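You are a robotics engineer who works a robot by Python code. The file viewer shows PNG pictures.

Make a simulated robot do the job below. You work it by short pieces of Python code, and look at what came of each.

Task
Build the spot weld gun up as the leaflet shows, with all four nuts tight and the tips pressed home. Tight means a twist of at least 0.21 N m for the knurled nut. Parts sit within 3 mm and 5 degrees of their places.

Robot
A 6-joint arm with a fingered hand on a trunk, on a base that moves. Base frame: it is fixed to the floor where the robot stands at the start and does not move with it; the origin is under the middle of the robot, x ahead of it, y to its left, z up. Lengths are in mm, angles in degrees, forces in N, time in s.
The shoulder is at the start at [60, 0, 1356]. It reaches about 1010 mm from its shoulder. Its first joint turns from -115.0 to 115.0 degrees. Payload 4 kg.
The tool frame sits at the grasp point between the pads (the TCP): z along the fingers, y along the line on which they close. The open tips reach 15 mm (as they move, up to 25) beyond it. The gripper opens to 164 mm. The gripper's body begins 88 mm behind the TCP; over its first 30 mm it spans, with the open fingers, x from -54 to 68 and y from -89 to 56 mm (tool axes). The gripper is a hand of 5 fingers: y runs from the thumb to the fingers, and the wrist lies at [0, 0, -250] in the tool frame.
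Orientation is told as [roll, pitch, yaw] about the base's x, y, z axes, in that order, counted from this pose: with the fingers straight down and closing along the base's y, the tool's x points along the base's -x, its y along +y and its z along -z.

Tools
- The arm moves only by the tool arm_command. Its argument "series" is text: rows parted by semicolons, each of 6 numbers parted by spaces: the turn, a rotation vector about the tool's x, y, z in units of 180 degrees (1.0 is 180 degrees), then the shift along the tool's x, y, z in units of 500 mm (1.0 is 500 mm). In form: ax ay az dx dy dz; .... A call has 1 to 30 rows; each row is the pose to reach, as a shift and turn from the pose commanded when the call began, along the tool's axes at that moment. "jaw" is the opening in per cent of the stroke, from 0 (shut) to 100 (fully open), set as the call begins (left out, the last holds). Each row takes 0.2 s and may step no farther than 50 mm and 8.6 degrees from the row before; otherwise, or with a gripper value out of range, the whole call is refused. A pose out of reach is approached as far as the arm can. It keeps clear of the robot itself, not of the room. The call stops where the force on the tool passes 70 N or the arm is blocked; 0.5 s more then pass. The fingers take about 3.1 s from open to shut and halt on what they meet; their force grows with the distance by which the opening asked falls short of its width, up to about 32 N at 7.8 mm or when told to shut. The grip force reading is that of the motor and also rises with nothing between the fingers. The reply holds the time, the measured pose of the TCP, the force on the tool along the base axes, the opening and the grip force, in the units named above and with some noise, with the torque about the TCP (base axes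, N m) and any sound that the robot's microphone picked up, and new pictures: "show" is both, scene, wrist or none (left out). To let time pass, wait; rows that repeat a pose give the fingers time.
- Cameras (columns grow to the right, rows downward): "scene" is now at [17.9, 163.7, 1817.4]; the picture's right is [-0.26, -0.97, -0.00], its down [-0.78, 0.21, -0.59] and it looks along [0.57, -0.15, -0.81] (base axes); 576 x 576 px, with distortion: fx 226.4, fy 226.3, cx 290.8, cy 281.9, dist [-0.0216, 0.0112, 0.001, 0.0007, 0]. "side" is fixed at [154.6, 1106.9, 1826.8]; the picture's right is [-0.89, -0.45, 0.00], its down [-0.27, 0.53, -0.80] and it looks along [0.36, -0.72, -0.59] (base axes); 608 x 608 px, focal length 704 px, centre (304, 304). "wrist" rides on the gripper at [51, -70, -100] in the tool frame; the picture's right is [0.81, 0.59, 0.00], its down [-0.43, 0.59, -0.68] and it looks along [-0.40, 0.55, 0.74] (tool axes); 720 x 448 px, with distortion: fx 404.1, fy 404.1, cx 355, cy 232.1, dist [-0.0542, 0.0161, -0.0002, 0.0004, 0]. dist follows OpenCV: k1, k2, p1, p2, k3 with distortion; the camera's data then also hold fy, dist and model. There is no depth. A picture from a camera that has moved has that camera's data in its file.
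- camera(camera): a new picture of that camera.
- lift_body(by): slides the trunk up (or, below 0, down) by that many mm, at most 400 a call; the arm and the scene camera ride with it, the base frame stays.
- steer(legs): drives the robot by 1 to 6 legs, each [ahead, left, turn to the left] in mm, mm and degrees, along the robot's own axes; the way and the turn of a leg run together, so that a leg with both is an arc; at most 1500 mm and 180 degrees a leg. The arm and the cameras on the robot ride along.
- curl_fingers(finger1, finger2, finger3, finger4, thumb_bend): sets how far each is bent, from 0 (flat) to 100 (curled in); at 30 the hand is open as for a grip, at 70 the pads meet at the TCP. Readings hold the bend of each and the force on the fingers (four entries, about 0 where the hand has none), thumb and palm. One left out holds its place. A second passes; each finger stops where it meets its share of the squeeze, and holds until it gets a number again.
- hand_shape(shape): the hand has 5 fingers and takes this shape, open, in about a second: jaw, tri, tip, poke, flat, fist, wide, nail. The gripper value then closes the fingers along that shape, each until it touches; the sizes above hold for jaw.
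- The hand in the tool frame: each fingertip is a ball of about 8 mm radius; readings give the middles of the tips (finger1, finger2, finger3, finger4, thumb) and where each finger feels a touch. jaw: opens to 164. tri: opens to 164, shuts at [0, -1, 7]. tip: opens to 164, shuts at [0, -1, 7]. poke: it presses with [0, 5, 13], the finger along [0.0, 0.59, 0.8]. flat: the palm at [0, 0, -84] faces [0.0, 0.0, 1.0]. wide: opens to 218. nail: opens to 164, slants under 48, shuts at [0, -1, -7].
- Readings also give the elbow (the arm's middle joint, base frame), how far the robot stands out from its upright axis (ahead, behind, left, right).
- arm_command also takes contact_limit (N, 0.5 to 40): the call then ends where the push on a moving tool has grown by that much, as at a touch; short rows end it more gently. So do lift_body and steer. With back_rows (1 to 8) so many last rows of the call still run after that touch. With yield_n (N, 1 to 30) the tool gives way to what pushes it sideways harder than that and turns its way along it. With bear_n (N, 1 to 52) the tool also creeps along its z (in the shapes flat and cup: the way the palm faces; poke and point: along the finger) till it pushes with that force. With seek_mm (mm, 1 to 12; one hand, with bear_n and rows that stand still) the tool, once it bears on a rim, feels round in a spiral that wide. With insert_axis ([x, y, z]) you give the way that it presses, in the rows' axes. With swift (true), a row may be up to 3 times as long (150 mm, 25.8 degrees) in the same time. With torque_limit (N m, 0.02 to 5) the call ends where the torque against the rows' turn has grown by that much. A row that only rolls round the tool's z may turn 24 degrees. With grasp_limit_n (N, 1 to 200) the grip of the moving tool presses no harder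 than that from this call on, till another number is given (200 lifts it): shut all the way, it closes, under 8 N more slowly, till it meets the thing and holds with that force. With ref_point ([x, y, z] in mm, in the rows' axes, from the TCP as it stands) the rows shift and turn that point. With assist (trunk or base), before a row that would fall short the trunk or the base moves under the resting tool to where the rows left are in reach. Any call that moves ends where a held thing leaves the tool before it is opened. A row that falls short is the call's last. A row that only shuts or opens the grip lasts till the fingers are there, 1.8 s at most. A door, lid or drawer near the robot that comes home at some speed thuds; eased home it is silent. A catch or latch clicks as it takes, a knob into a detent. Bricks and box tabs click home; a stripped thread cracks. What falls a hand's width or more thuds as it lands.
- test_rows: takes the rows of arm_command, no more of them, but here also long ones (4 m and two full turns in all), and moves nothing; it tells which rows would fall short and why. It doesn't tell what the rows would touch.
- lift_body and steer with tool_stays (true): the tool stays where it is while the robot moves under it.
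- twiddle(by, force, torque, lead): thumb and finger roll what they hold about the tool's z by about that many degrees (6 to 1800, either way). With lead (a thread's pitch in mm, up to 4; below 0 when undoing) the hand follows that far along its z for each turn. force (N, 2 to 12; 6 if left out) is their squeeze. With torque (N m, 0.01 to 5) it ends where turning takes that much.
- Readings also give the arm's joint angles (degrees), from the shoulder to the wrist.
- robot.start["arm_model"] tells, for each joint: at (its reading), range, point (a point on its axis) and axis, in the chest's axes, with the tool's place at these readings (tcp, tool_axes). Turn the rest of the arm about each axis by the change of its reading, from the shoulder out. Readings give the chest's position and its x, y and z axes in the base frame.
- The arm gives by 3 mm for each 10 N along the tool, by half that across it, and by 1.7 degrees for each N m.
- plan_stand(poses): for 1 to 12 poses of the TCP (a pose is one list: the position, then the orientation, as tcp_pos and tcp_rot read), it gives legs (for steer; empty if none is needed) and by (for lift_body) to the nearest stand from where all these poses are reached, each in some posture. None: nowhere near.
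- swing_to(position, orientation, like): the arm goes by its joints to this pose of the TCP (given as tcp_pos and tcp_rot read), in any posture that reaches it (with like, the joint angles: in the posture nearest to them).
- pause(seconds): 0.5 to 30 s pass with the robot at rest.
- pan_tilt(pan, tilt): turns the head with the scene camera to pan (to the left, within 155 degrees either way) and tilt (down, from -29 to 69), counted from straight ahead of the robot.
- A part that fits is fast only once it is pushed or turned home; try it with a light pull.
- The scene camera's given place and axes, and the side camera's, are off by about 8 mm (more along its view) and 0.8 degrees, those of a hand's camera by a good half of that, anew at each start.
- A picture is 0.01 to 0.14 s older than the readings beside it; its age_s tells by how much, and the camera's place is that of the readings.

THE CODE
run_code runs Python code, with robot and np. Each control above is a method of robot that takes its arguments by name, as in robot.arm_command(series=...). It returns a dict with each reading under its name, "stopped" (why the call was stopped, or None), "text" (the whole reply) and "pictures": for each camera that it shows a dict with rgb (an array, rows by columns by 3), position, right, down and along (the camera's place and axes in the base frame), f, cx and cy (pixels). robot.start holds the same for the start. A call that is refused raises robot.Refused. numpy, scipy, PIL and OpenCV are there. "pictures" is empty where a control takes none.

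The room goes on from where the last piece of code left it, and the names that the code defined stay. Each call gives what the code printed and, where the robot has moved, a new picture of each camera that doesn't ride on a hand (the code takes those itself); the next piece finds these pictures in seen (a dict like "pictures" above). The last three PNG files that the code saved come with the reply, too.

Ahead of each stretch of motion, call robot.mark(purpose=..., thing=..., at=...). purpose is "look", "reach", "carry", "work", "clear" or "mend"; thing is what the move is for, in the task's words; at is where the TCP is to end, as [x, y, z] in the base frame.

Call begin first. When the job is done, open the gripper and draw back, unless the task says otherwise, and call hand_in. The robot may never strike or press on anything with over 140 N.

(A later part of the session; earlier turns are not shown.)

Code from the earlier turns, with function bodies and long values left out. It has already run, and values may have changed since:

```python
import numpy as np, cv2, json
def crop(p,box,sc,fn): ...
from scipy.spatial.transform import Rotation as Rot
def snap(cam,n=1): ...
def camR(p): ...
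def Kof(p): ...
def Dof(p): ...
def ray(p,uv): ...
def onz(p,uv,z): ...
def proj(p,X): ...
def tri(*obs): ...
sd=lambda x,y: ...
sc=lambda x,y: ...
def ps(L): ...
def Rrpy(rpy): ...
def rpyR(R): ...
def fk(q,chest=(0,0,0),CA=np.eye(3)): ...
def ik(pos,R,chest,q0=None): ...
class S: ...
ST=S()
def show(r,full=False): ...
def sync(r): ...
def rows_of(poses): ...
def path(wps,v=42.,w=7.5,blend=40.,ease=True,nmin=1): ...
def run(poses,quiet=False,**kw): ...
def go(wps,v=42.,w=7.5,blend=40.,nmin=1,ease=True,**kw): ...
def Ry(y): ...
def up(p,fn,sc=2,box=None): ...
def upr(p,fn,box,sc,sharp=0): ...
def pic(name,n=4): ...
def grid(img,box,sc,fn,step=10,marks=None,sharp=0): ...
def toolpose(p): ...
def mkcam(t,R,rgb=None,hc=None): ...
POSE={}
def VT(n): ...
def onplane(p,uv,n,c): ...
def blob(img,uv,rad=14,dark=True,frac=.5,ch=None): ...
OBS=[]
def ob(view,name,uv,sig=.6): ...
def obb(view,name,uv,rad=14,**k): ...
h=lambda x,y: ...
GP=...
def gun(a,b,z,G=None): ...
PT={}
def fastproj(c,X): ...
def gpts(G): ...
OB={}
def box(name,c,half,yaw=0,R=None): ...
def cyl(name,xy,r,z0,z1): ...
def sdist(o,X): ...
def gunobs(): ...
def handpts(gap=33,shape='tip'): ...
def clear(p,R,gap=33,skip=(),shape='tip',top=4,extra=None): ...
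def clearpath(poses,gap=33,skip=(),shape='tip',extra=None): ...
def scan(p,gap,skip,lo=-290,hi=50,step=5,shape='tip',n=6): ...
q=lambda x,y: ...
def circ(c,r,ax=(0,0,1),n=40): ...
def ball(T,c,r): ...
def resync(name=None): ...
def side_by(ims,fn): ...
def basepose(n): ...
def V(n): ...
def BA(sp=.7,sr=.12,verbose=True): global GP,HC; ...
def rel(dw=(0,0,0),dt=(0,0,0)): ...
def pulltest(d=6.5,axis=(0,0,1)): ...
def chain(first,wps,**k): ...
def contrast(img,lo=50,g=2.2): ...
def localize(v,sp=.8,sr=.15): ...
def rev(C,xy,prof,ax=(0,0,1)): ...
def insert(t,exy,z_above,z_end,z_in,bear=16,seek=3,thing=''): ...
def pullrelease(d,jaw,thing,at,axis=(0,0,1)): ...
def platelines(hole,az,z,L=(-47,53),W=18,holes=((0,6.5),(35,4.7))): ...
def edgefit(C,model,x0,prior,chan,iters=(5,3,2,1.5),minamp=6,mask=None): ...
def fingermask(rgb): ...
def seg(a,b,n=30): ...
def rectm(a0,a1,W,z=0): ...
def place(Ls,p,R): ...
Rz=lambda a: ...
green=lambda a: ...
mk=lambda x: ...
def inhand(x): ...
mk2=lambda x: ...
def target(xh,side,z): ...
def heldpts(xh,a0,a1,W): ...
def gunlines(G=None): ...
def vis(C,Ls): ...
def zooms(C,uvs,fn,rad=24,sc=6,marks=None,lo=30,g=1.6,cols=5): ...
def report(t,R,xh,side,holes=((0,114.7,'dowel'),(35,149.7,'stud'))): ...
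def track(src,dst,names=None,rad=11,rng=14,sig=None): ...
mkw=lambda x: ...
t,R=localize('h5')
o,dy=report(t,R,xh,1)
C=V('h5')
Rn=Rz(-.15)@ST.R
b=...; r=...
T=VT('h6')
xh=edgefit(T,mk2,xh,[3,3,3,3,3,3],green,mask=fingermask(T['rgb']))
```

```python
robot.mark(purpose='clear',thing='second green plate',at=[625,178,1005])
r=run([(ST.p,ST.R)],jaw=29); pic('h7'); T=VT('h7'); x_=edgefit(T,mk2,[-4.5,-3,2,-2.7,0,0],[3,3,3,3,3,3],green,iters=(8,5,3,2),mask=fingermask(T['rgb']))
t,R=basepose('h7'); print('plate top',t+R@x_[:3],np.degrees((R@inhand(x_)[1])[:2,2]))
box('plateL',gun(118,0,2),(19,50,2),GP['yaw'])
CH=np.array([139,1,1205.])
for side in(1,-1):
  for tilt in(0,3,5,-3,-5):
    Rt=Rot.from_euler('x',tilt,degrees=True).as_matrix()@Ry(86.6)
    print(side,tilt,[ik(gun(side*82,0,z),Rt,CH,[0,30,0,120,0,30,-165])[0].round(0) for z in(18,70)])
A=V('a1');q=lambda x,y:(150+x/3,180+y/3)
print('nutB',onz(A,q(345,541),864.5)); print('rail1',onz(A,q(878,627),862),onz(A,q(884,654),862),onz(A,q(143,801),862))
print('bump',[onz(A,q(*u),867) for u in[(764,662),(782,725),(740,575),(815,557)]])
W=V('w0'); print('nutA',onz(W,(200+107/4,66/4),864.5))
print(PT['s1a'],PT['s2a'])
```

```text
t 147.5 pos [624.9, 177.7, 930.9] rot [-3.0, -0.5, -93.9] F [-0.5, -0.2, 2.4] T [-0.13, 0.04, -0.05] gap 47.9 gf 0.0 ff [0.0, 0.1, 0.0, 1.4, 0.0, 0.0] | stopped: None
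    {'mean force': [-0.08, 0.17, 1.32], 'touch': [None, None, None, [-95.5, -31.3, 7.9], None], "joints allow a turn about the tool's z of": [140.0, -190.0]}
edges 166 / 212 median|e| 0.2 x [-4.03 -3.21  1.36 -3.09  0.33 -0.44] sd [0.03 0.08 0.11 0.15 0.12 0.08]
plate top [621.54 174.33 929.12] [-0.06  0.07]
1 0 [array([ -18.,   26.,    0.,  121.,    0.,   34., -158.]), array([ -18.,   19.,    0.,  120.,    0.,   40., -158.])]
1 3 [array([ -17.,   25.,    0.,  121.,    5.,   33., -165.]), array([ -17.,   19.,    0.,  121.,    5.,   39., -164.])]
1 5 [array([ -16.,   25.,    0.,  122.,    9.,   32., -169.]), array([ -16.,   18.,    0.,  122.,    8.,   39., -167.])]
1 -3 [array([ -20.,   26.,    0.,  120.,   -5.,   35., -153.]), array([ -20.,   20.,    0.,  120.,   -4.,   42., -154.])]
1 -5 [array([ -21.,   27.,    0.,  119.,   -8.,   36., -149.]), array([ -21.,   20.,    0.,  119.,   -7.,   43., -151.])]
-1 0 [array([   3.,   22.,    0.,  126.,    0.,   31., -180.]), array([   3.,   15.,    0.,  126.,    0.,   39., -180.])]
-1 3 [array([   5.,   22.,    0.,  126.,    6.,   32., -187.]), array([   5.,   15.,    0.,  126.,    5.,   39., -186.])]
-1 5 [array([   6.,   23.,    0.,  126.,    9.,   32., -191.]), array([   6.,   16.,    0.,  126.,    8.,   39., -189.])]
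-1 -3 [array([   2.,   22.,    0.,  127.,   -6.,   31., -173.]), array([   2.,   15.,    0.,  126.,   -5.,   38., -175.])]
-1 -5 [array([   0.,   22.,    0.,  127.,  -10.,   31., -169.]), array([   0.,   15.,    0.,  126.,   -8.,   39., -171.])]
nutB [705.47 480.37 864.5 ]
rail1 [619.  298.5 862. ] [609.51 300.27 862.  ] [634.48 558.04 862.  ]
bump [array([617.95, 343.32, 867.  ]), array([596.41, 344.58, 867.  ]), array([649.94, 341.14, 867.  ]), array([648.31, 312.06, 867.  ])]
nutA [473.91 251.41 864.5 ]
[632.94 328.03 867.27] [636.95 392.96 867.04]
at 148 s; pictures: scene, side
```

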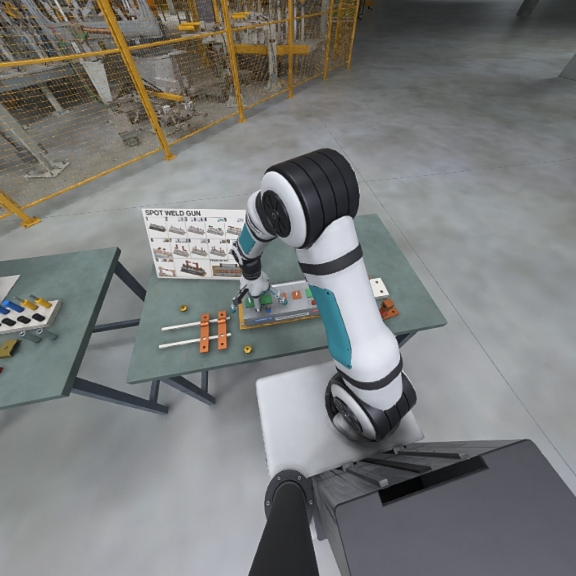

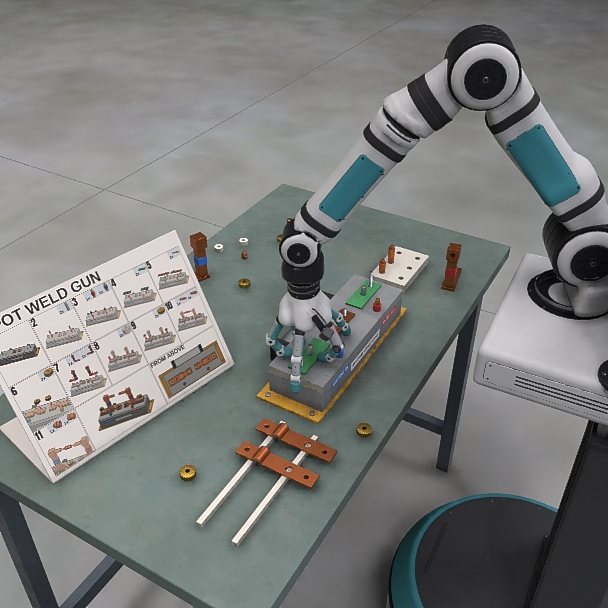

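```python
HZ=[.8,.3]
for n in ('fitRedTop','studLbase'): PT.pop(n,None)
OBS[:]=[o for o in OBS if o[1] not in('fitRedTop','studLbase')]
BA(verbose=False); gunobs(); ZT=850.5; box('table',(770,30,ZT-20),(355,590,20),-3.7)
box('rail1',(622,428,ZT+6),(5,130,6),-3.6); box('rail2',(548,433,ZT+6),(5,130,6),-3.6)
box('strap1',(572,332,864.5),(77,15,2),-3.6); box('strap2',(576,397,864.5),(77,15,2),-3.6)
cyl('nutA',(474,251),13,ZT,ZT+13);cyl('nutB',(705.5,480.4),13,ZT,ZT+13)
ST.p=np.array([625,177.7,930.5])
r=run(chain(path([(rel((0,0,30)),ST.R)],v=18,ease=False),[(rel((0,0,62)),Ry(-95)),(rel((-8,35,85)),Ry(-108))],blend=40))
r=robot.hand_shape(shape='tip'); ST.r=r
az=176.4; Rg=Ry(az-360); g=PT['s1a']-54*Rg[:,0]+2.5*Rg[:,1]; g[2]=905
robot.mark(purpose='reach',thing='copper strap',at=[g[0],g[1],871])
poses=path([(g+[0,0,105],Ry(-165)),(g+[0,0,40],Rg),(g,Rg)],blend=70)
print(len(poses),clearpath(poses[:7],164),clearpath(poses,60))
r=run(poses,jaw=27); print(r['fingertips'],r['bend']); pic('i1')
C=V('i1'); grid(C['rgb'],(0,0,720,448),2,'a.png',50,vis(C,gunlines())+[proj(C,PT[k]) for k in('s1a','s2a')])
```

```text
cost 85.0 n 272 HC [-0.43 -3.39  0.79 -0.24  0.22  0.4 ] +- [0.48 0.48 0.3  0.08 0.06 0.07]
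{'x': 614.89, 'y': 58.84, 'z': 922.92, 'yaw': -3.36, 'hole': 114.72, 'fit': 84.79, 'fitb': 47.17, 'stud': 149.49, 'studz': 44.2, 'si': 28.02, 'siz': 22.18, 'L': 179.18, 'W': 59.81, 'bL': 192.49, 'bW': 50.06, 'bz': -62.39, 'pL': 204.33, 'pW': 69.46, 'pz': -66.85, 'pad': 15.53, 'padz': 4.5, 'boff': -4.74, 'padb': 16.99, 'poff': 0.52} [0.44 0.48 0.44 0.06]
large: {('b1', 'padLBL'): [-0.2, -2.1], ('b1', 'padLFR'): [0.2, 2.2], ('b2', 'padLFR'): [-1.8, -0.5], ('b2', 'padRFL'): [-0.4, 1.5], ('g1', 'plBR'): [0.3, -1.5]}
t 149.2 pos [617.0, 211.8, 1013.5] rot [0.2, 0.5, -107.9] F [-0.4, -0.5, -0.4] T [-0.03, 0.01, -0.03] gap 48.0 gf 0.0 ff [0.0, 0.0, 0.0, 0.0, 0.0, 0.0] | stopped: None
    {"joints allow a turn about the tool's z of": [120.0, -210.0]}
12 [(37.1, 'studL', 'f3', 4), (47.1, 'dowL', 'f3', 3), (61.1, 'fitBg2', 'f3', 4), (69.1, 'plateL', 'f3', 4), (72.5, 'gun', 'f3', 6)] [(26.3, 'strap2', 'th', 11), (28.0, 'strap1', 'f2', 11), (28.4, 'rail1', 'f2', 11), (28.4, 'rail2', 'f3', 11), (30.5, 'studL', 'f3', 2)]
t 153.2 pos [579.4, 330.3, 904.2] rot [-0.5, 0.2, 176.4] F [-1.1, -0.7, 0.4] T [-0.02, 0.02, -0.05] gap 44.8 gf 0.0 ff [0.0, 0.1, 0.1, 0.0, 0.0, 0.1] | stopped: None
    {"joints allow a turn about the tool's z of": [40.0, -300.0]}
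[[112.5, -36.7, -9.5], [15.5, 21.8, 6.1], [-16.1, 22.3, 5.3], [-109.2, -36.7, -8.7], [-0.1, -30.0, 5.8]] [0.0, 61.0, 61.0, 4.0, 59.0]
at 153 s; pictures: scene, side, a.png
```

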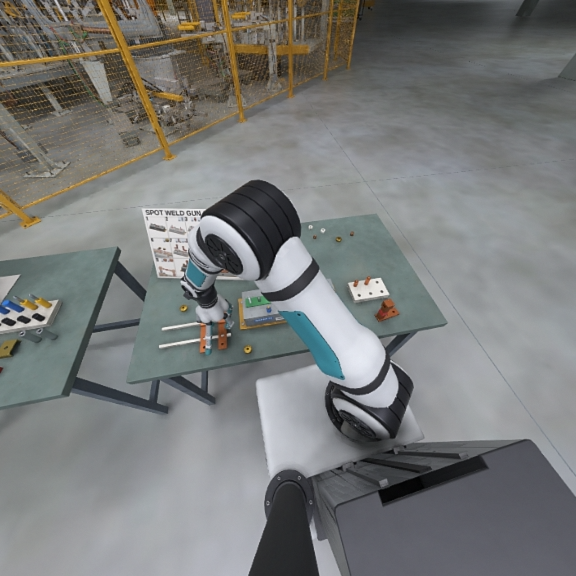

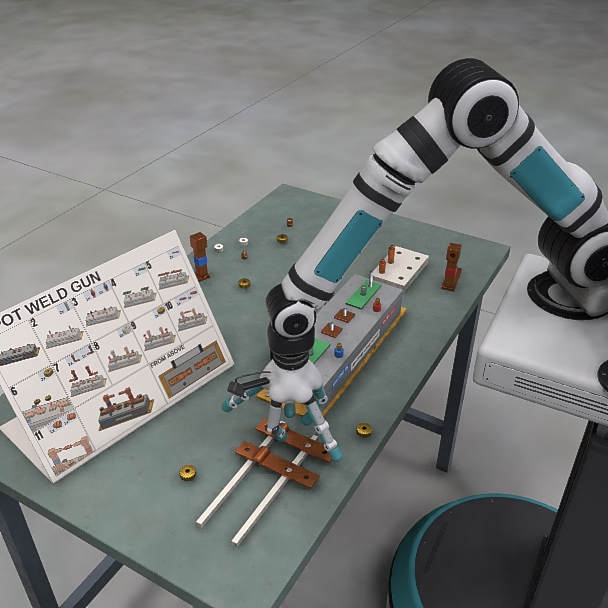

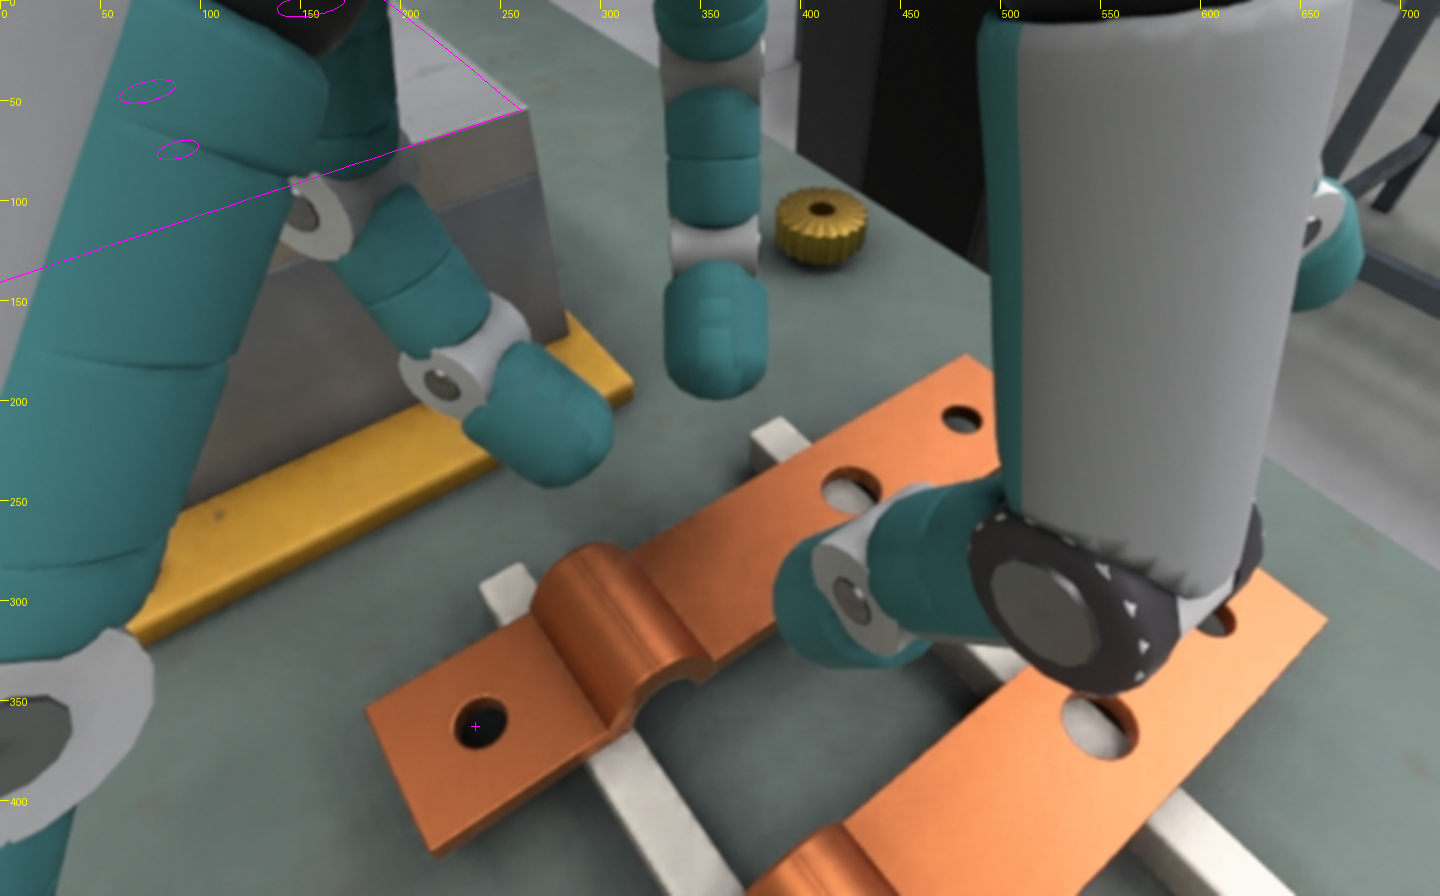

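```python
obb('i1','s1a',h(481,722),20); ob('i1','topFL',h(527,106)); ob('i1','plFL',h(633,382)); ob('i1','nutA',h(821,209),.6); ob('w0','nutA',(200+107/4,66/4),.7)
BA(verbose=False); C=V('i1'); t,R=POSE['i1']; print(t,rpyR(R),PT['s1a'],PT['nutA'])
copper=lambda a:a[...,0]-.5*a[...,2]
def strapm(a0=-17,a1=139,W=15,r0=4.55,r1=6.4,r2=4.55,b0=18,b1=38):
    return [seg((a0,W,0),(a0,-W,0),20),seg((a0,-W,0),(b0,-W,0),20),seg((a0,W,0),(b0,W,0),20),seg((b1+3,-W,0),(a1,-W,0),45),seg((b1+3,W,0),(a1,W,0),45),seg((a1,W,0),(a1,-W,0),20),circ((0,0,0),r0),circ((87,0,0),r1),circ((122,0,0),r2)]
def thumbmask(rgb):
    m=fingermask(rgb); m[:,490:]|=(np.arange(448)<345)[:,None]; m[240:335,400:500]=True; return m
mk=lambda x:place(strapm(*x[4:]),np.array(x[:3]),Rz(x[3]))
xs=edgefit(C,mk,[*PT['s1a'],176.4,-17,139,15,4.55,6.4,4.55],[3,3,2,2,3,3,2,1,1,1],copper,iters=(8,5,3,2),mask=thumbmask(C['rgb']))
grid(C['rgb'],(170,160,520,440),4,'a.png',20,[fastproj(C,L) for L in mk(xs)])
def instrap(P,x): return (np.array(P)-x[:3])@Rz(x[3])
for z in (861.5,862.5,863.5): print(z,[instrap(onz(C,h(*u),z),xs).round(1) for u in[(479,582),(521,562),(751,431),(781,416),(588,762),(632,729)]])
print('bump',[instrap(onz(C,h(*u),xs[2]),xs).round(1) for u in[(608,730),(717,662),(531,612),(632,552)]])
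print('thick',[instrap(onz(C,h(437,857),xs[2]-d),xs).round(1) for d in(3,4,5)],instrap(onz(C,h(431,850),xs[2]),xs))
```

```text
i1 s1a [240.53 361.92] [23.1 28.4] [0.03 0.92]
cost 86.5 n 279 HC [-0.27 -3.62  0.79 -0.22  0.22  0.37] +- [0.4  0.42 0.3  0.08 0.06 0.06]
{'x': 614.63, 'y': 59.05, 'z': 922.9, 'yaw': -3.32, 'hole': 114.74, 'fit': 84.79, 'fitb': 47.16, 'stud': 149.51, 'studz': 44.21, 'si': 28.02, 'siz': 22.2, 'L': 179.2, 'W': 59.83, 'bL': 192.5, 'bW': 50.07, 'bz': -62.37, 'pL': 204.32, 'pW': 69.48, 'pz': -66.78, 'pad': 15.54, 'padz': 4.51, 'boff': -4.78, 'padb': 16.98, 'poff': 0.47} [0.37 0.37 0.42 0.06]
large: {('b1', 'padLBL'): [-0.1, -2.1], ('b1', 'padLFR'): [0.2, 2.2], ('b2', 'padLFR'): [-1.8, -0.5], ('b2', 'padRFL'): [-0.4, 1.5], ('g1', 'plBR'): [0.4, -1.5]}
[580.57 329.76 903.84] [ -0.52   0.26 176.52] [632.55 328.3  865.9 ] [472.57 249.05 864.65]
edges 192 / 278 median|e| 0.19 x [632.47 328.06 865.74 176.62 -15.86 139.96  14.9    4.61   6.41   4.57] sd [0.04 0.06 0.1  0.03 0.06 0.26 0.03 0.03 0.08 0.05]
861.5 [array([12.4, 29.7, -4.2]), array([21.6, 29. , -4.2]), array([82.4, 29.6, -4.2]), array([91.2, 29.1, -4.2]), array([ 12.1, -15.4,  -4.2]), array([ 21.4, -14.9,  -4.2])]
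862.5 [array([12.3, 29. , -3.2]), array([21.5, 28.3, -3.2]), array([81.8, 28.9, -3.2]), array([90.6, 28.4, -3.2]), array([ 12. , -15.8,  -3.2]), array([ 21.3, -15.3,  -3.2])]
863.5 [array([12.3, 28.3, -2.2]), array([21.3, 27.5, -2.2]), array([81.3, 28.2, -2.2]), array([90. , 27.7, -2.2]), array([ 11.9, -16.2,  -2.2]), array([ 21.1, -15.7,  -2.2])]
bump [array([ 17.4, -14.3,   0. ]), array([ 40.1, -15.2,   0. ]), array([17.4, 14.5,  0. ]), array([40.4, 14.7,  0. ])]
thick [array([-15.6, -14.8,  -3. ]), array([-15.7, -14.4,  -4. ]), array([-15.9, -14. ,  -5. ])] [-15.59 -14.47   0.  ]
at 153 s; pictures: a.png
```

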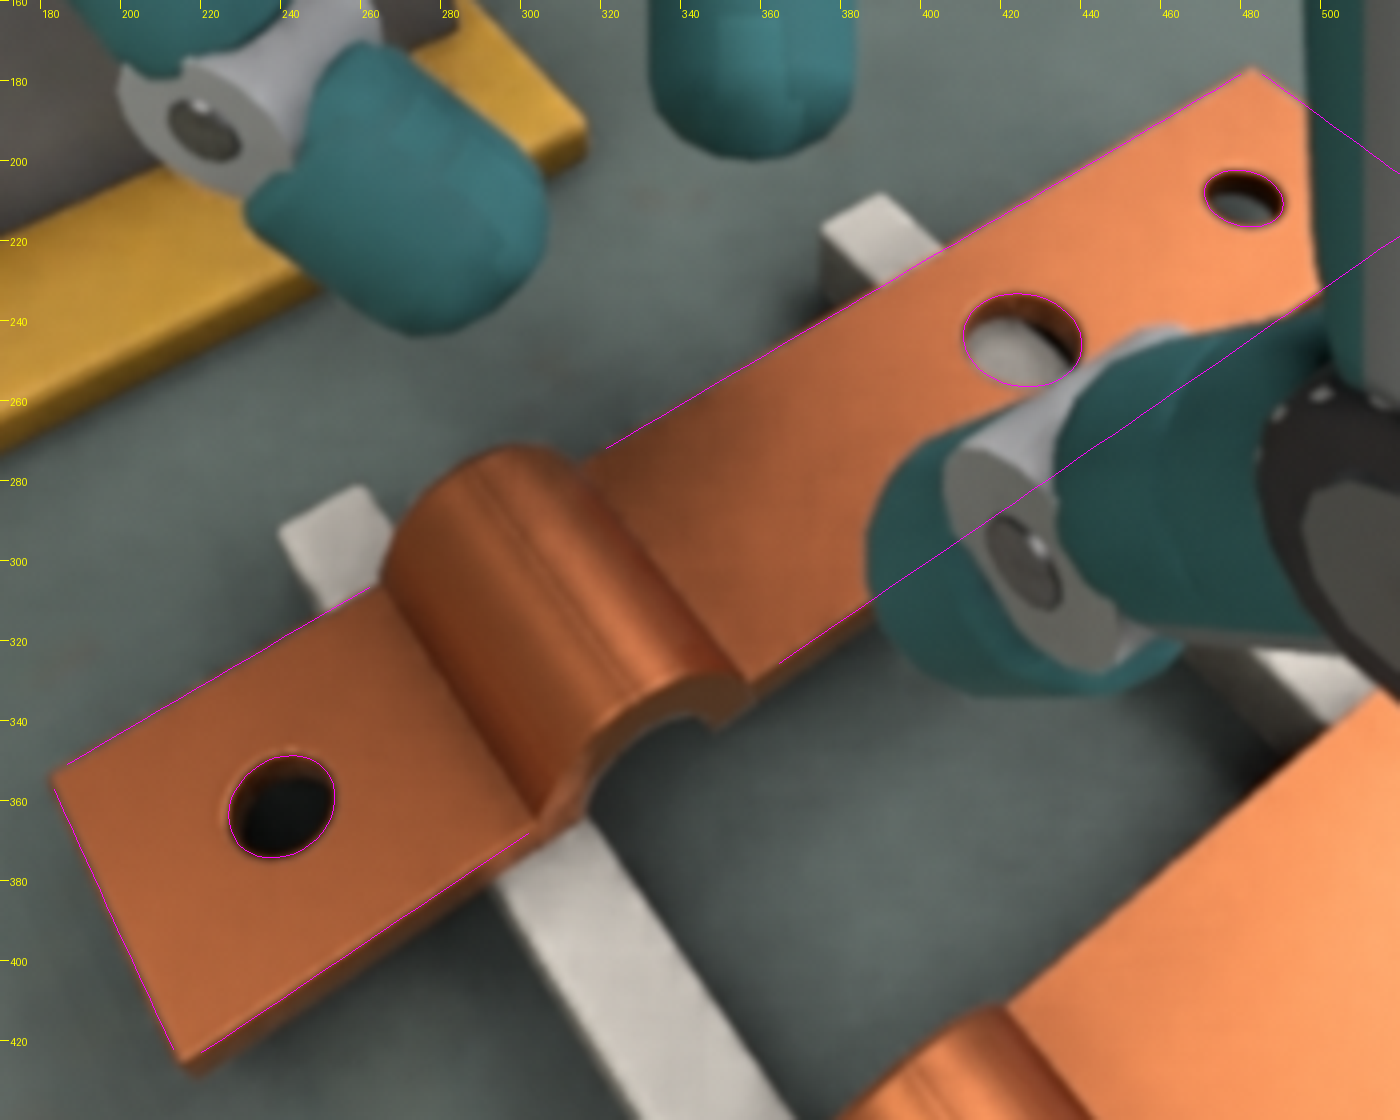

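```python
STRAP=strapm(*xs[4:]); mk3=lambda x:place(STRAP,*inhand(x))
ST.p=t.copy(); ST.R=R.copy()
Rg=Ry(xs[3]); g=xs[:3]-54.5*Rg[:,0]+3.7*Rg[:,1]; g[2]=xs[2]+4
r=go([(g+[0,0,20],Rg),(g,Rg)],v=12,blend=12,contact_limit=3); pic('i2'); print(r['fingertips'])
T=VT('i2')
def smask(rgb):
    m=fingermask(rgb); m[:,490:]=True; m[240:335,400:500]=True; return m
xh=edgefit(T,mk3,[54.5,-3.7,4,0,0,180],[3,3,3,.5,.5,2],copper,iters=(8,5,3,2),mask=smask(T['rgb']))
grid(T['rgb'],(120,100,520,420),3.5,'a.png',20,[fastproj(T,L) for L in mk3(xh)])
```

```text
t 155.0 pos [577.8, 326.9, 870.8] rot [0.1, 0.0, 176.7] F [-0.4, 0.4, 0.0] T [0.01, 0.03, 0.0] gap 43.6 gf 0.0 ff [0.0, 0.1, 0.0, 0.1, 0.0, 0.0] | stopped: None
    {"joints allow a turn about the tool's z of": [30.0, -300.0]}
[[112.7, -36.4, -10.2], [16.7, 24.2, 6.4], [-17.9, 23.6, 6.9], [-110.8, -35.3, -9.4], [0.1, -29.8, 7.1]]
edges 197 / 278 median|e| 0.19 x [ 55.43  -3.35   5.9   -0.25  -0.3  180.16] sd [0.03 0.1  0.16 0.15 0.1  0.07]
at 155 s; pictures: scene, side, a.png
```

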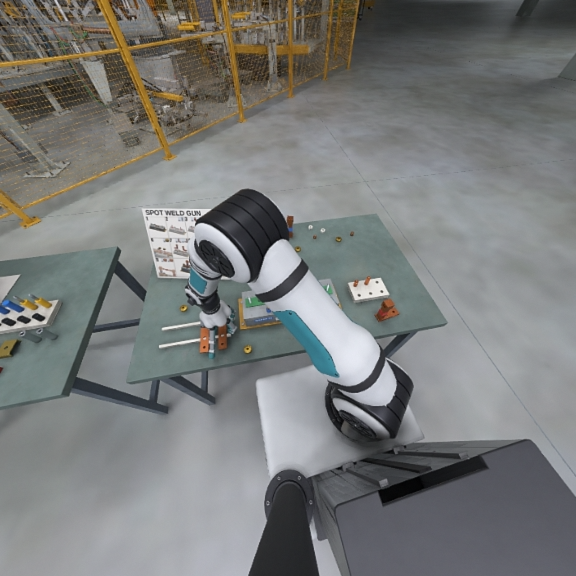

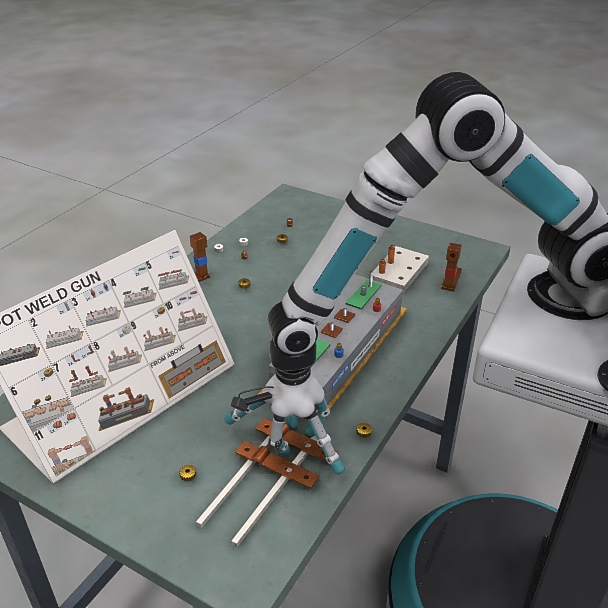

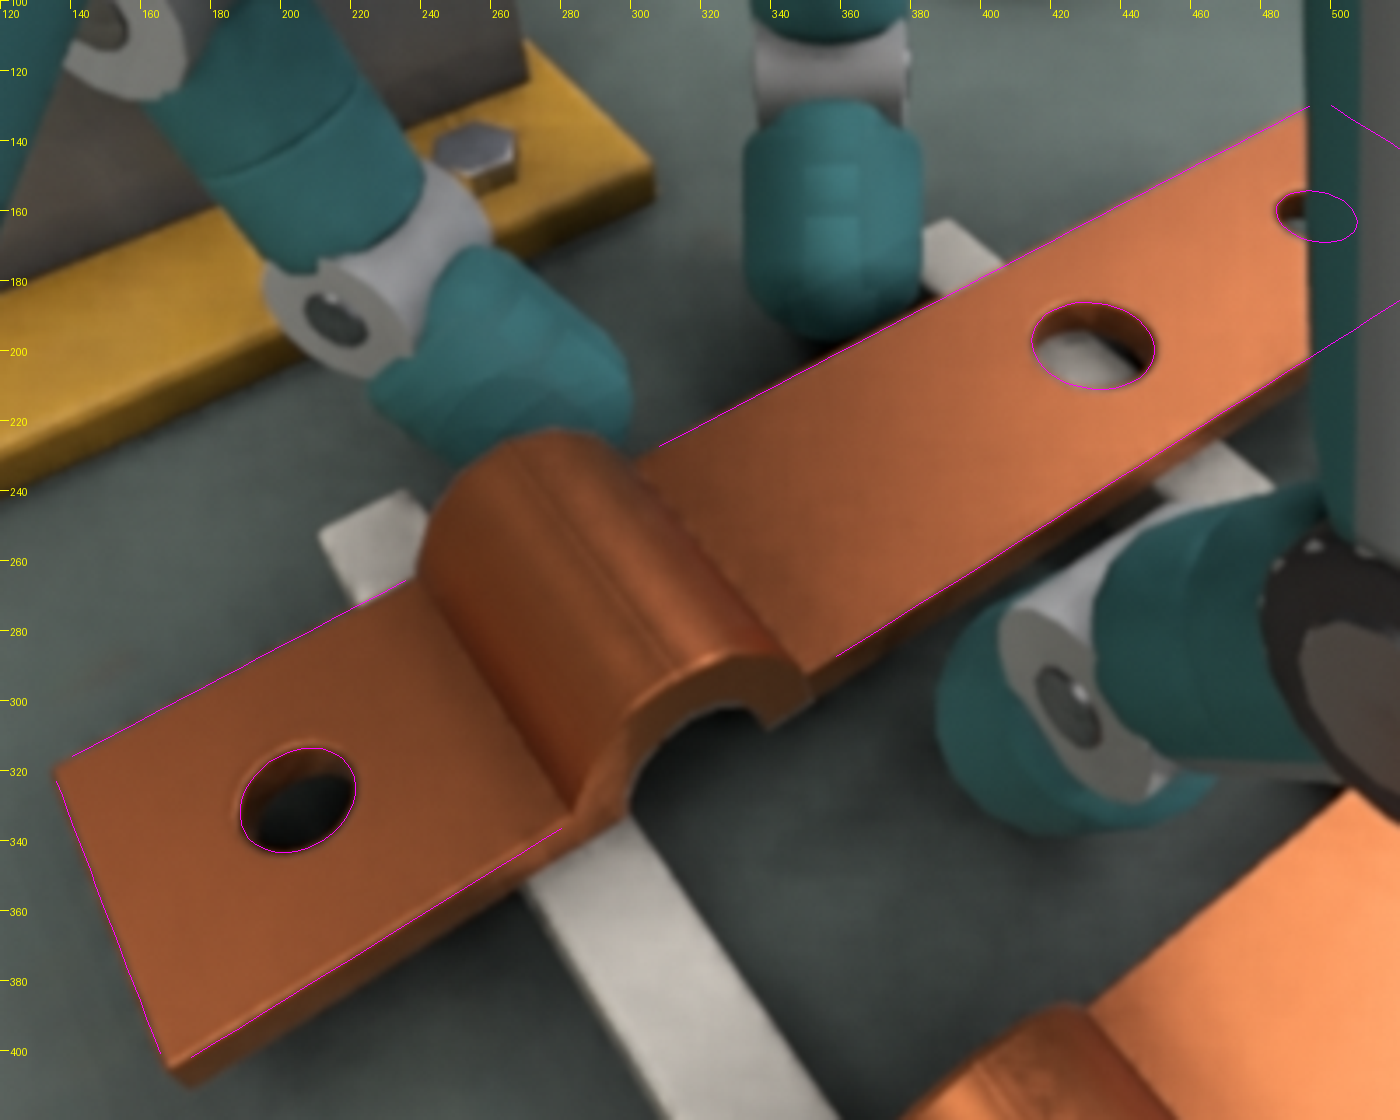

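```python
r=run([(rel((0,0,-2.2),(.5,0,0)),ST.R)]*2,contact_limit=3)
r=run([(ST.p,ST.R)],jaw=0,grasp_limit_n=20); print(r['fingertips']); pic('i3')
T=VT('i3'); xh=edgefit(T,mk3,[55,-3,4,0,0,180],[3,3,3,3,3,2],copper,iters=(8,5,3,2),mask=smask(T['rgb']))
robot.mark(purpose='carry',thing='copper strap',at=gun(82,0,12).tolist())
p0=ST.p.copy()
r=run([(p0+[0,0,z],ST.R) for z in (5,13,23,33)]); print(r['fingertips']); pic('i4')
T=VT('i4'); xh=edgefit(T,mk3,xh,[3,3,3,3,3,2],copper,iters=(8,5,3,2),mask=smask(T['rgb']))
grid(T['rgb'],(120,100,520,420),3.5,'a.png',20,[fastproj(T,L) for L in mk3(xh)])
```

```text
t 155.6 pos [576.4, 327.7, 869.3] rot [0.1, 0.0, 176.7] F [0.1, -0.2, 1.0] T [0.03, 0.02, 0.0] gap 43.6 gf 0.1 ff [0.0, 0.0, 0.3, 0.0, 0.0, 0.0] | stopped: None
    {"joints allow a turn about the tool's z of": [30.0, -300.0]}
t 157.1 pos [575.7, 325.5, 868.4] rot [0.2, 0.0, 176.7] F [-0.3, 0.3, 0.2] T [0.01, -0.01, 0.01] gap 29.9 gf 19.8 ff [0.0, 9.5, 10.1, 0.1, 19.8, 0.0] | stopped: None
    {'mean force': [0.17, 0.27, -0.2], 'touch': [None, [9.8, 12.8, 4.6], [-10.0, 13.6, 5.8], None, [-0.4, -16.5, 5.6]], "joints allow a turn about the tool's z of": [30.0, -300.0]}
[[104.3, -34.4, -3.2], [10.4, 18.1, 4.8], [-10.2, 18.0, 5.6], [-101.1, -33.7, -1.2], [-0.2, -22.3, 6.2]]
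edges 163 / 278 median|e| 0.19 x [ 55.4   -2.16   2.37  -0.33  -0.29 180.05] sd [0.04 0.12 0.17 0.17 0.13 0.1 ]
t 158.4 pos [576.3, 327.0, 902.0] rot [0.1, 0.0, 176.7] F [0.2, 0.5, -1.5] T [-0.03, -0.01, 0.01] gap 29.2 gf 19.5 ff [0.1, 10.4, 11.1, 0.1, 21.4, 0.1] | stopped: None
    {'touch': [None, [9.8, 12.4, 5.1], [-9.6, 12.3, 6.2], None, [-0.3, -17.4, 5.4]], "joints allow a turn about the tool's z of": [30.0, -300.0]}
[[88.9, -28.7, 5.4], [10.8, 17.2, 4.6], [-11.4, 17.1, 5.1], [-95.7, -31.1, 2.5], [0.0, -23.3, 5.5]]
edges 157 / 278 median|e| 0.2 x [ 55.15  -2.36   2.16  -1.56   0.24 180.7 ] sd [0.05 0.15 0.21 0.18 0.17 0.12]
at 158 s; pictures: scene, side, a.png
```

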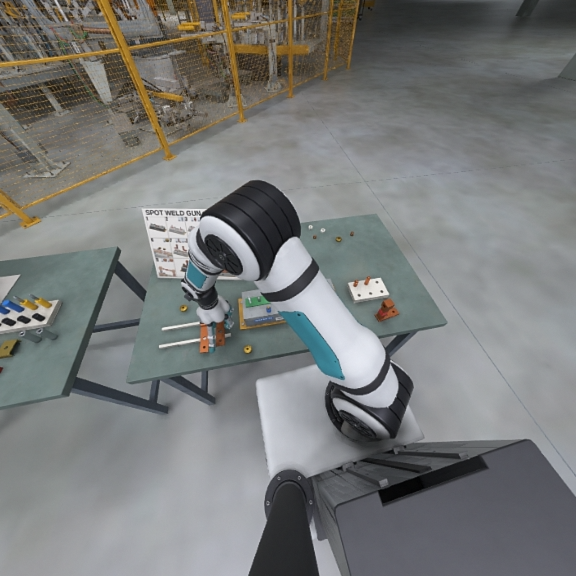

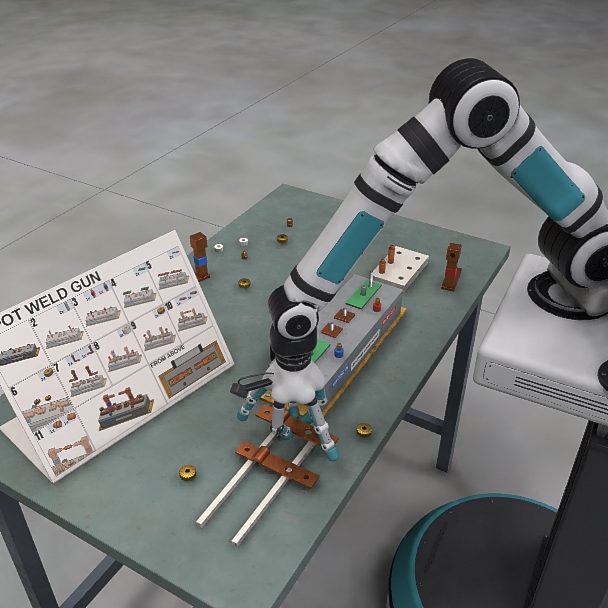

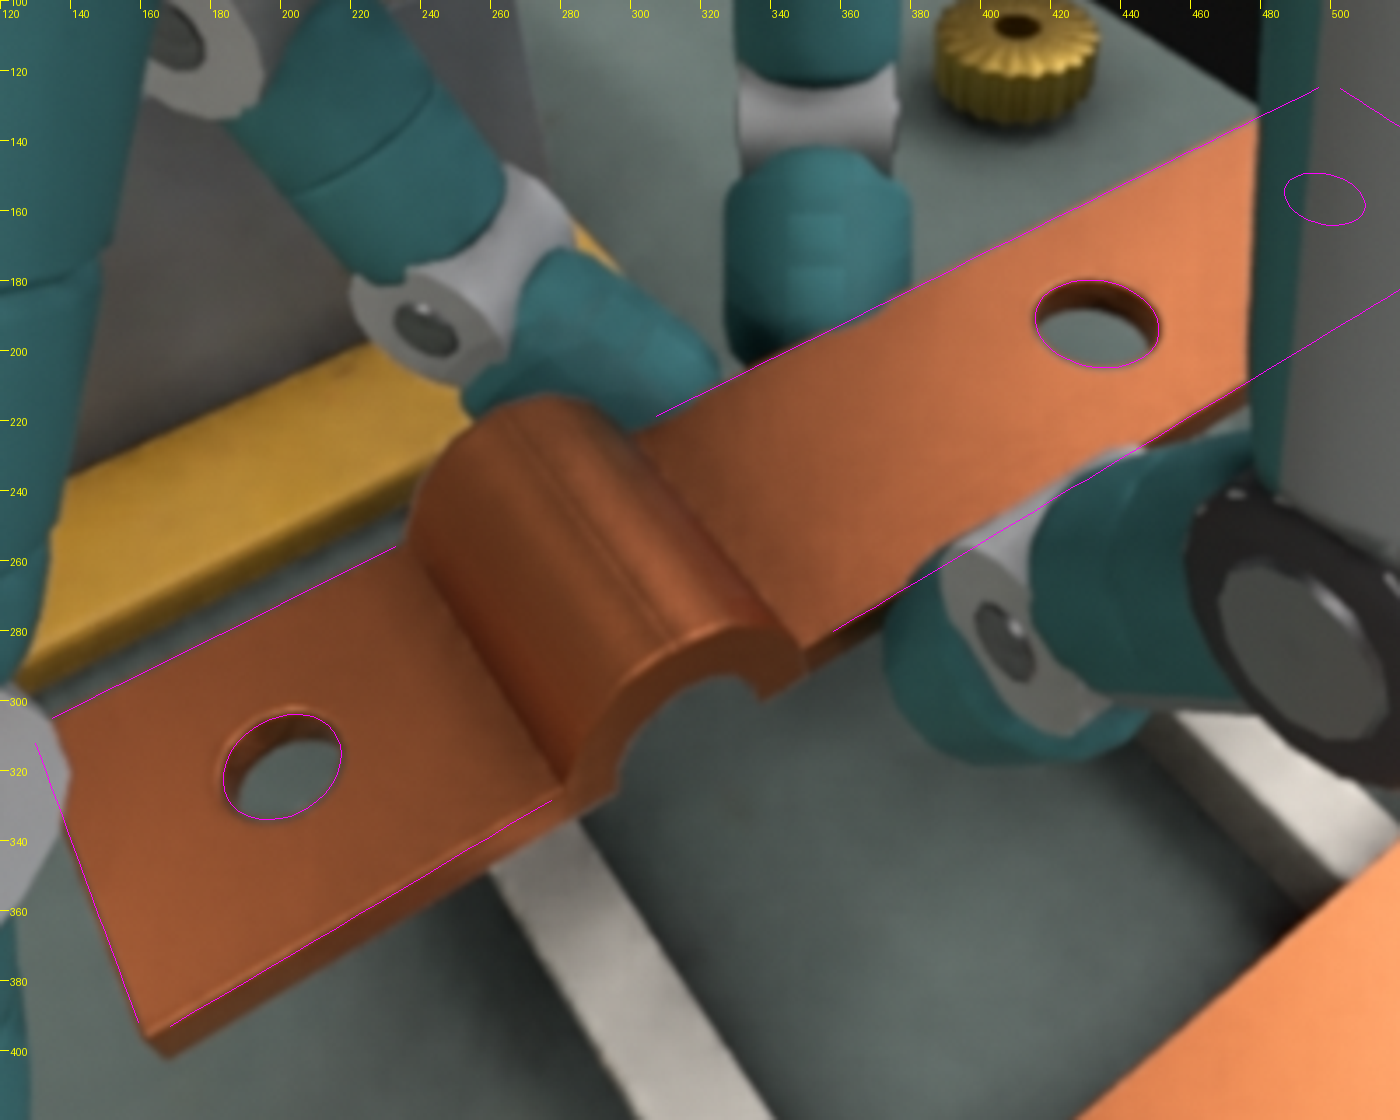

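```python
del OB['strap1']
def targetS(xh,side,z):
    ph,Rh=inhand(xh); az=GP['yaw']+90*side
    Rw=Rz(az)@Rh.T; pw=gun(side*27.8,0,0); pw[2]=z
    return pw-Rw@ph,Rw
xh0=xh.copy(); xh0[3]=-1; xh0[4]=0
pT,RT=targetS(xh0,1,967.1+4+7); print(pT,rpyR(RT))
resync('i4'); p0=ST.p.copy()
poses=path([(p0+[0,0,70],Ry(-178)),(p0+[5,-25,105],Ry(-125)),(pT+[-10,80,30],Ry(-25)),(pT+[0,8,28],Ry(70)),(pT+[0,0,15],RT),(pT,RT)],v=30,w=8.3,blend=40)
print(len(poses),clearpath(poses,30,extra=heldpts(xh,-16,140,15)))
r=run(poses); pic('i5'); print(r['joint angles'],r['fingertips'])
C=V('i5'); T=VT('i5')
xh=edgefit(T,mk3,xh,[3,3,3,3,3,2],copper,mask=smask(T['rgb']))
grid(C['rgb'],(0,0,720,448),2,'a.png',50,vis(C,gunlines()))
```

```text
[616.38 142.01 980.22] [-1.    0.   87.37]
36 [(5.6, 'studL', 'held', 35), (21.6, 'fitBg2', 'f3', 35), (23.4, 'dowL', 'held', 35), (28.2, 'studiL', 'held', 35), (31.4, 'rail2', 'f3', 0)]
t 166.7 pos [615.8, 141.8, 979.4] rot [-1.0, 0.1, 87.3] F [-1.2, -0.9, -2.8] T [0.03, 0.02, 0.04] gap 29.2 gf 19.9 ff [0.1, 11.5, 12.3, 0.0, 23.8, 0.0] | stopped: None
    {'touch': [None, [12.5, 10.8, 6.2], [-13.9, 10.6, 4.6], None, [-0.3, -18.3, 7.0]], "joints allow a turn about the tool's z of": [330.0, -10.0]}
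[-18.8, 19.6, 0.0, 122.2, -0.7, 37.2, -158.0] [[88.9, -28.7, 5.4], [12.2, 15.6, 6.5], [-12.8, 15.8, 5.7], [-95.7, -31.1, 2.5], [0.3, -24.5, 6.7]]
edges 161 / 278 median|e| 0.26 x [ 55.27  -2.65   4.    -0.52  -0.75 181.06] sd [0.07 0.16 0.24 0.19 0.21 0.15]
at 167 s; pictures: scene, side, a.png
```

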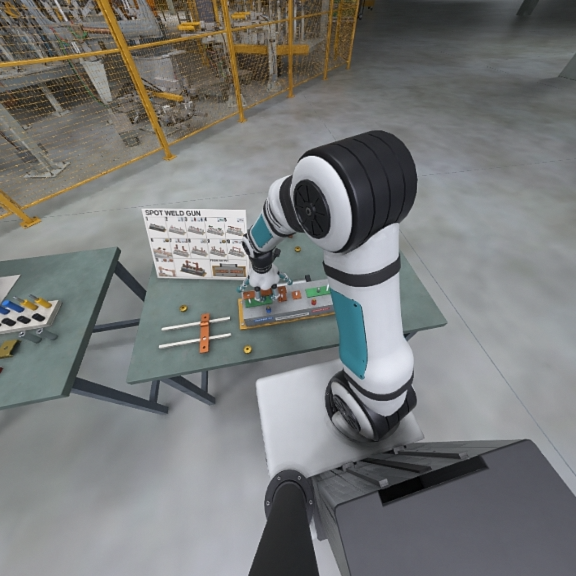

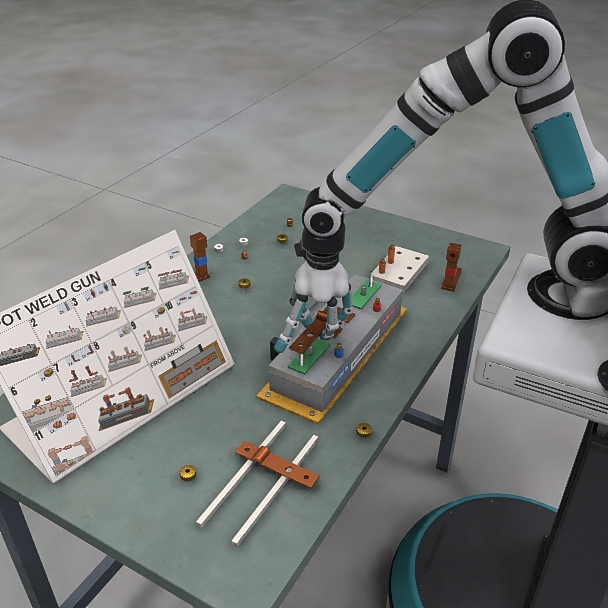

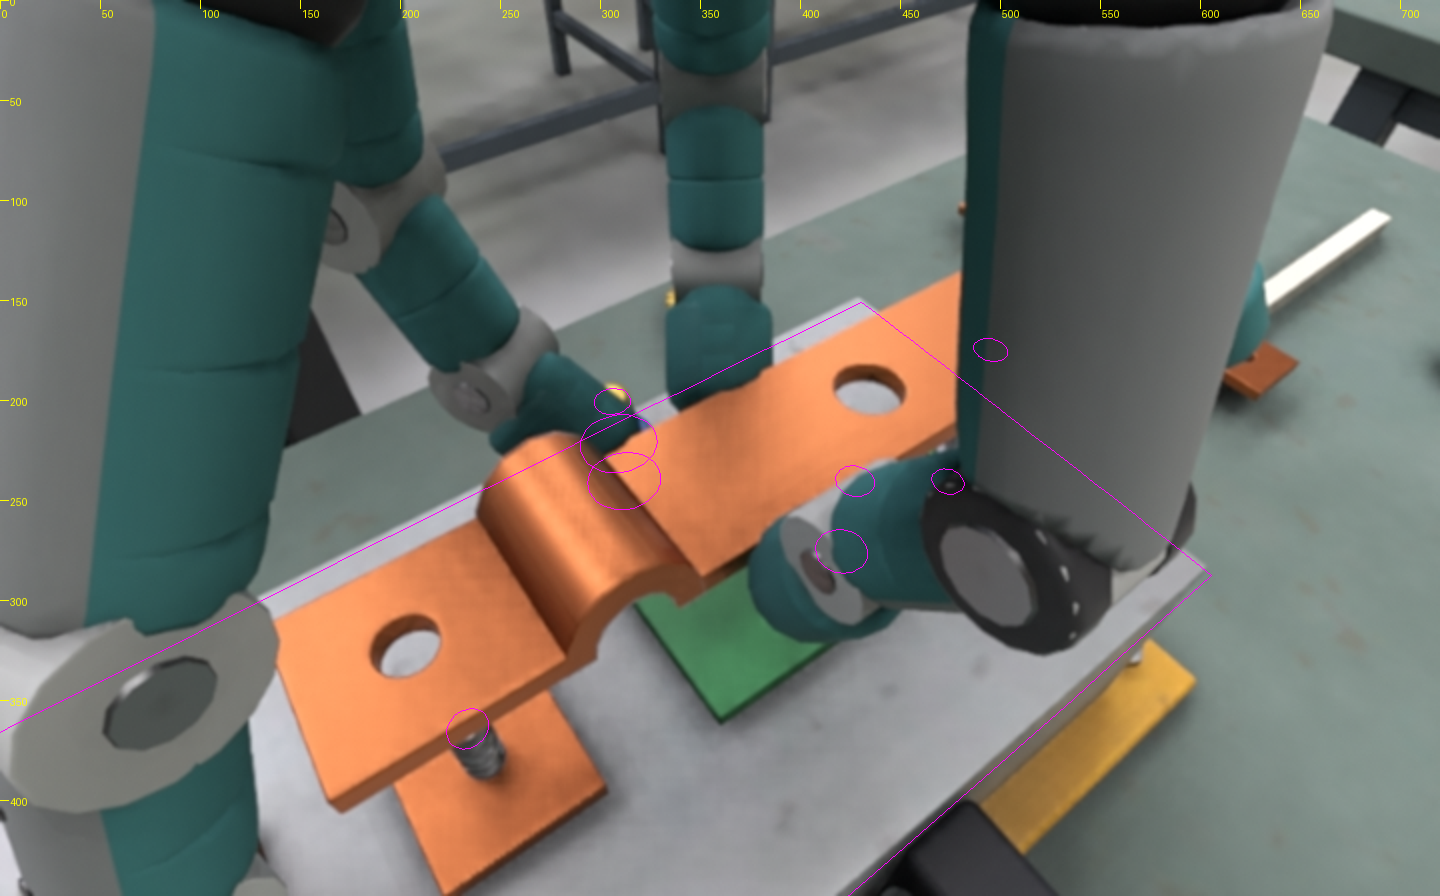

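```python
zooms(C,[(429,150),(603,284),(596,340),(243,380),(303,394),(361,358)],'a.png',24,9,vis(C,gunlines()+[circ(gun(28,0,4.4),4)]),cols=3,lo=20,g=1.2)
```

```text
origins [(405, 126), (579, 260), (572, 316), (219, 356), (279, 370), (337, 334)] tile 432
at 167 s; pictures: a.png
```

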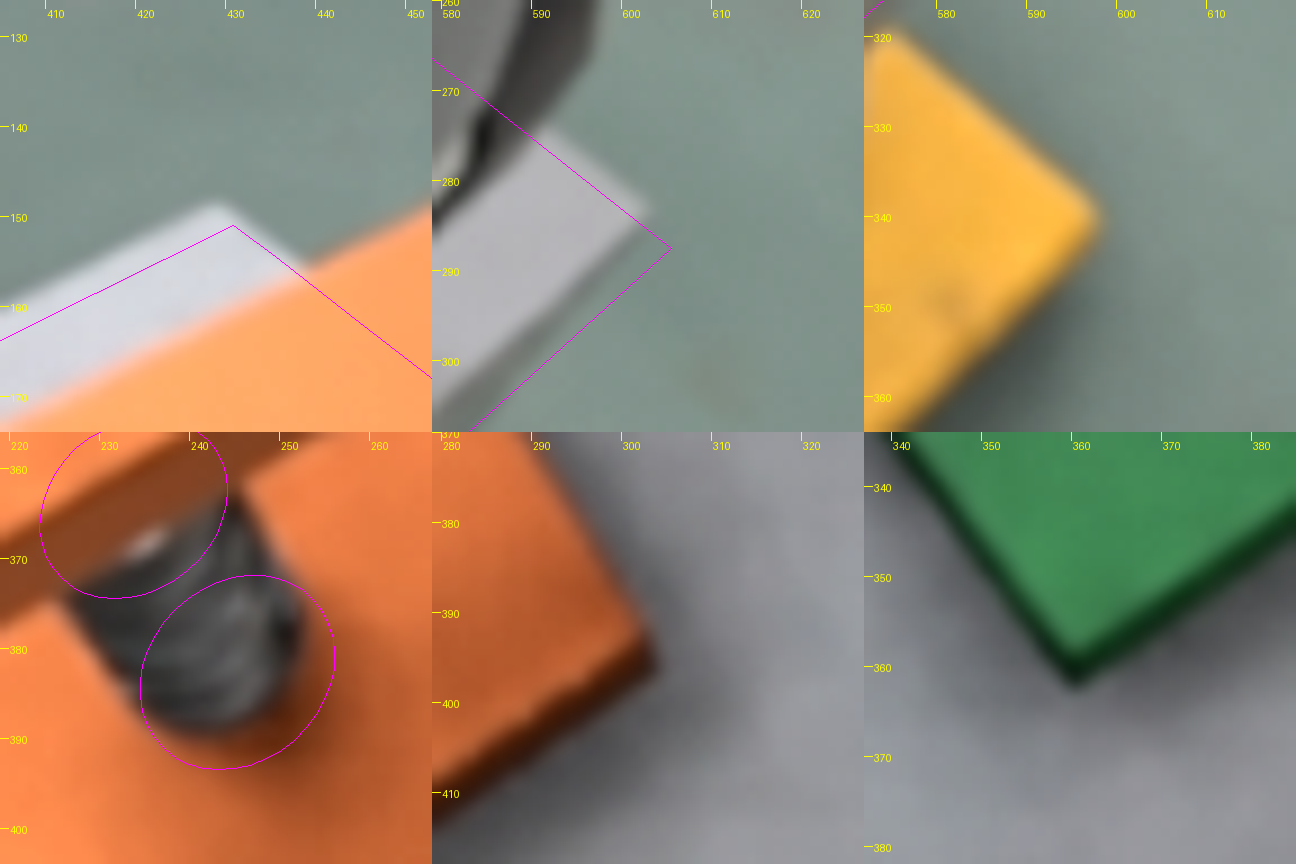

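```python
_g0=gpts
def gpts(G):
    D=_g0(G)
    for s,n in((1,'L'),(-1,'R')): D['studi%sbase'%n]=gun(s*G['si'],0,G['padz'],G); D['stud%sbase'%n]=gun(s*G['stud'],0,0,G)
    return D
ob('i5','topFL',(429.2,148.2),.5); ob('i5','topBL',(603.5,283.3),.5); ob('i5','plBL',(598.6,340),.7); ob('i5','studiLbase',(242.3,378.7),.6); ob('i5','padLBL',(302.6,392),1.2)
BA(verbose=False); t,R=localize('i5')
SH=((0,27.8,'inner'),(87,114.8,'dowel'),(122,149.6,'stud'))
o,dy=report(t,R,xh,1,SH)
C=V('i5'); grid(C['rgb'],(120,100,620,448),2.8,'a.png',20,vis(C,gunlines())+[fastproj(T,L) for L in mk3(xh)])
```

```text
cost 90.4 n 289 HC [-0.39 -3.89  0.8  -0.21  0.22  0.35] +- [0.32 0.36 0.3  0.07 0.06 0.06]
{'x': 614.31, 'y': 59.01, 'z': 922.91, 'yaw': -3.3, 'hole': 114.76, 'fit': 84.81, 'fitb': 47.17, 'stud': 149.54, 'studz': 44.19, 'si': 28.02, 'siz': 22.2, 'L': 179.26, 'W': 59.79, 'bL': 192.54, 'bW': 50.04, 'bz': -62.27, 'pL': 204.37, 'pW': 69.36, 'pz': -66.74, 'pad': 15.55, 'padz': 4.5, 'boff': -4.8, 'padb': 16.99, 'poff': 0.35} [0.3  0.27 0.42 0.05]
large: {('b1', 'padLBL'): [-0.1, -2.1], ('b1', 'padLFR'): [0.3, 2.2], ('b2', 'padLFR'): [-1.8, -0.5], ('b2', 'padRFL'): [-0.5, 1.6], ('g1', 'plBR'): [0.4, -1.7]}
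i5 corr [ 0.84  0.03 -1.08 -0.05 -0.02 -0.11] res {'topFL': [-0.1, -0.1], 'topBL': [-0.1, 0.2], 'plBL': [0.3, 0.4], 'studiLbase': [0.4, -0.1], 'padLBL': [-0.7, -0.0]}
  pose [616.34 141.18 978.22] [-1.02  0.2  87.22]
inner hole at [616.39  85.83 974.46] move by [-0.48  0.93]
dowel hole at [622.19 172.63 975.31] move by [-1.28  0.99]
stud hole at [624.53 207.55 975.65] move by [-1.61  0.81]
turn by 0.53 tilt [-0.53 -0.52]
at 167 s; pictures: a.png
```

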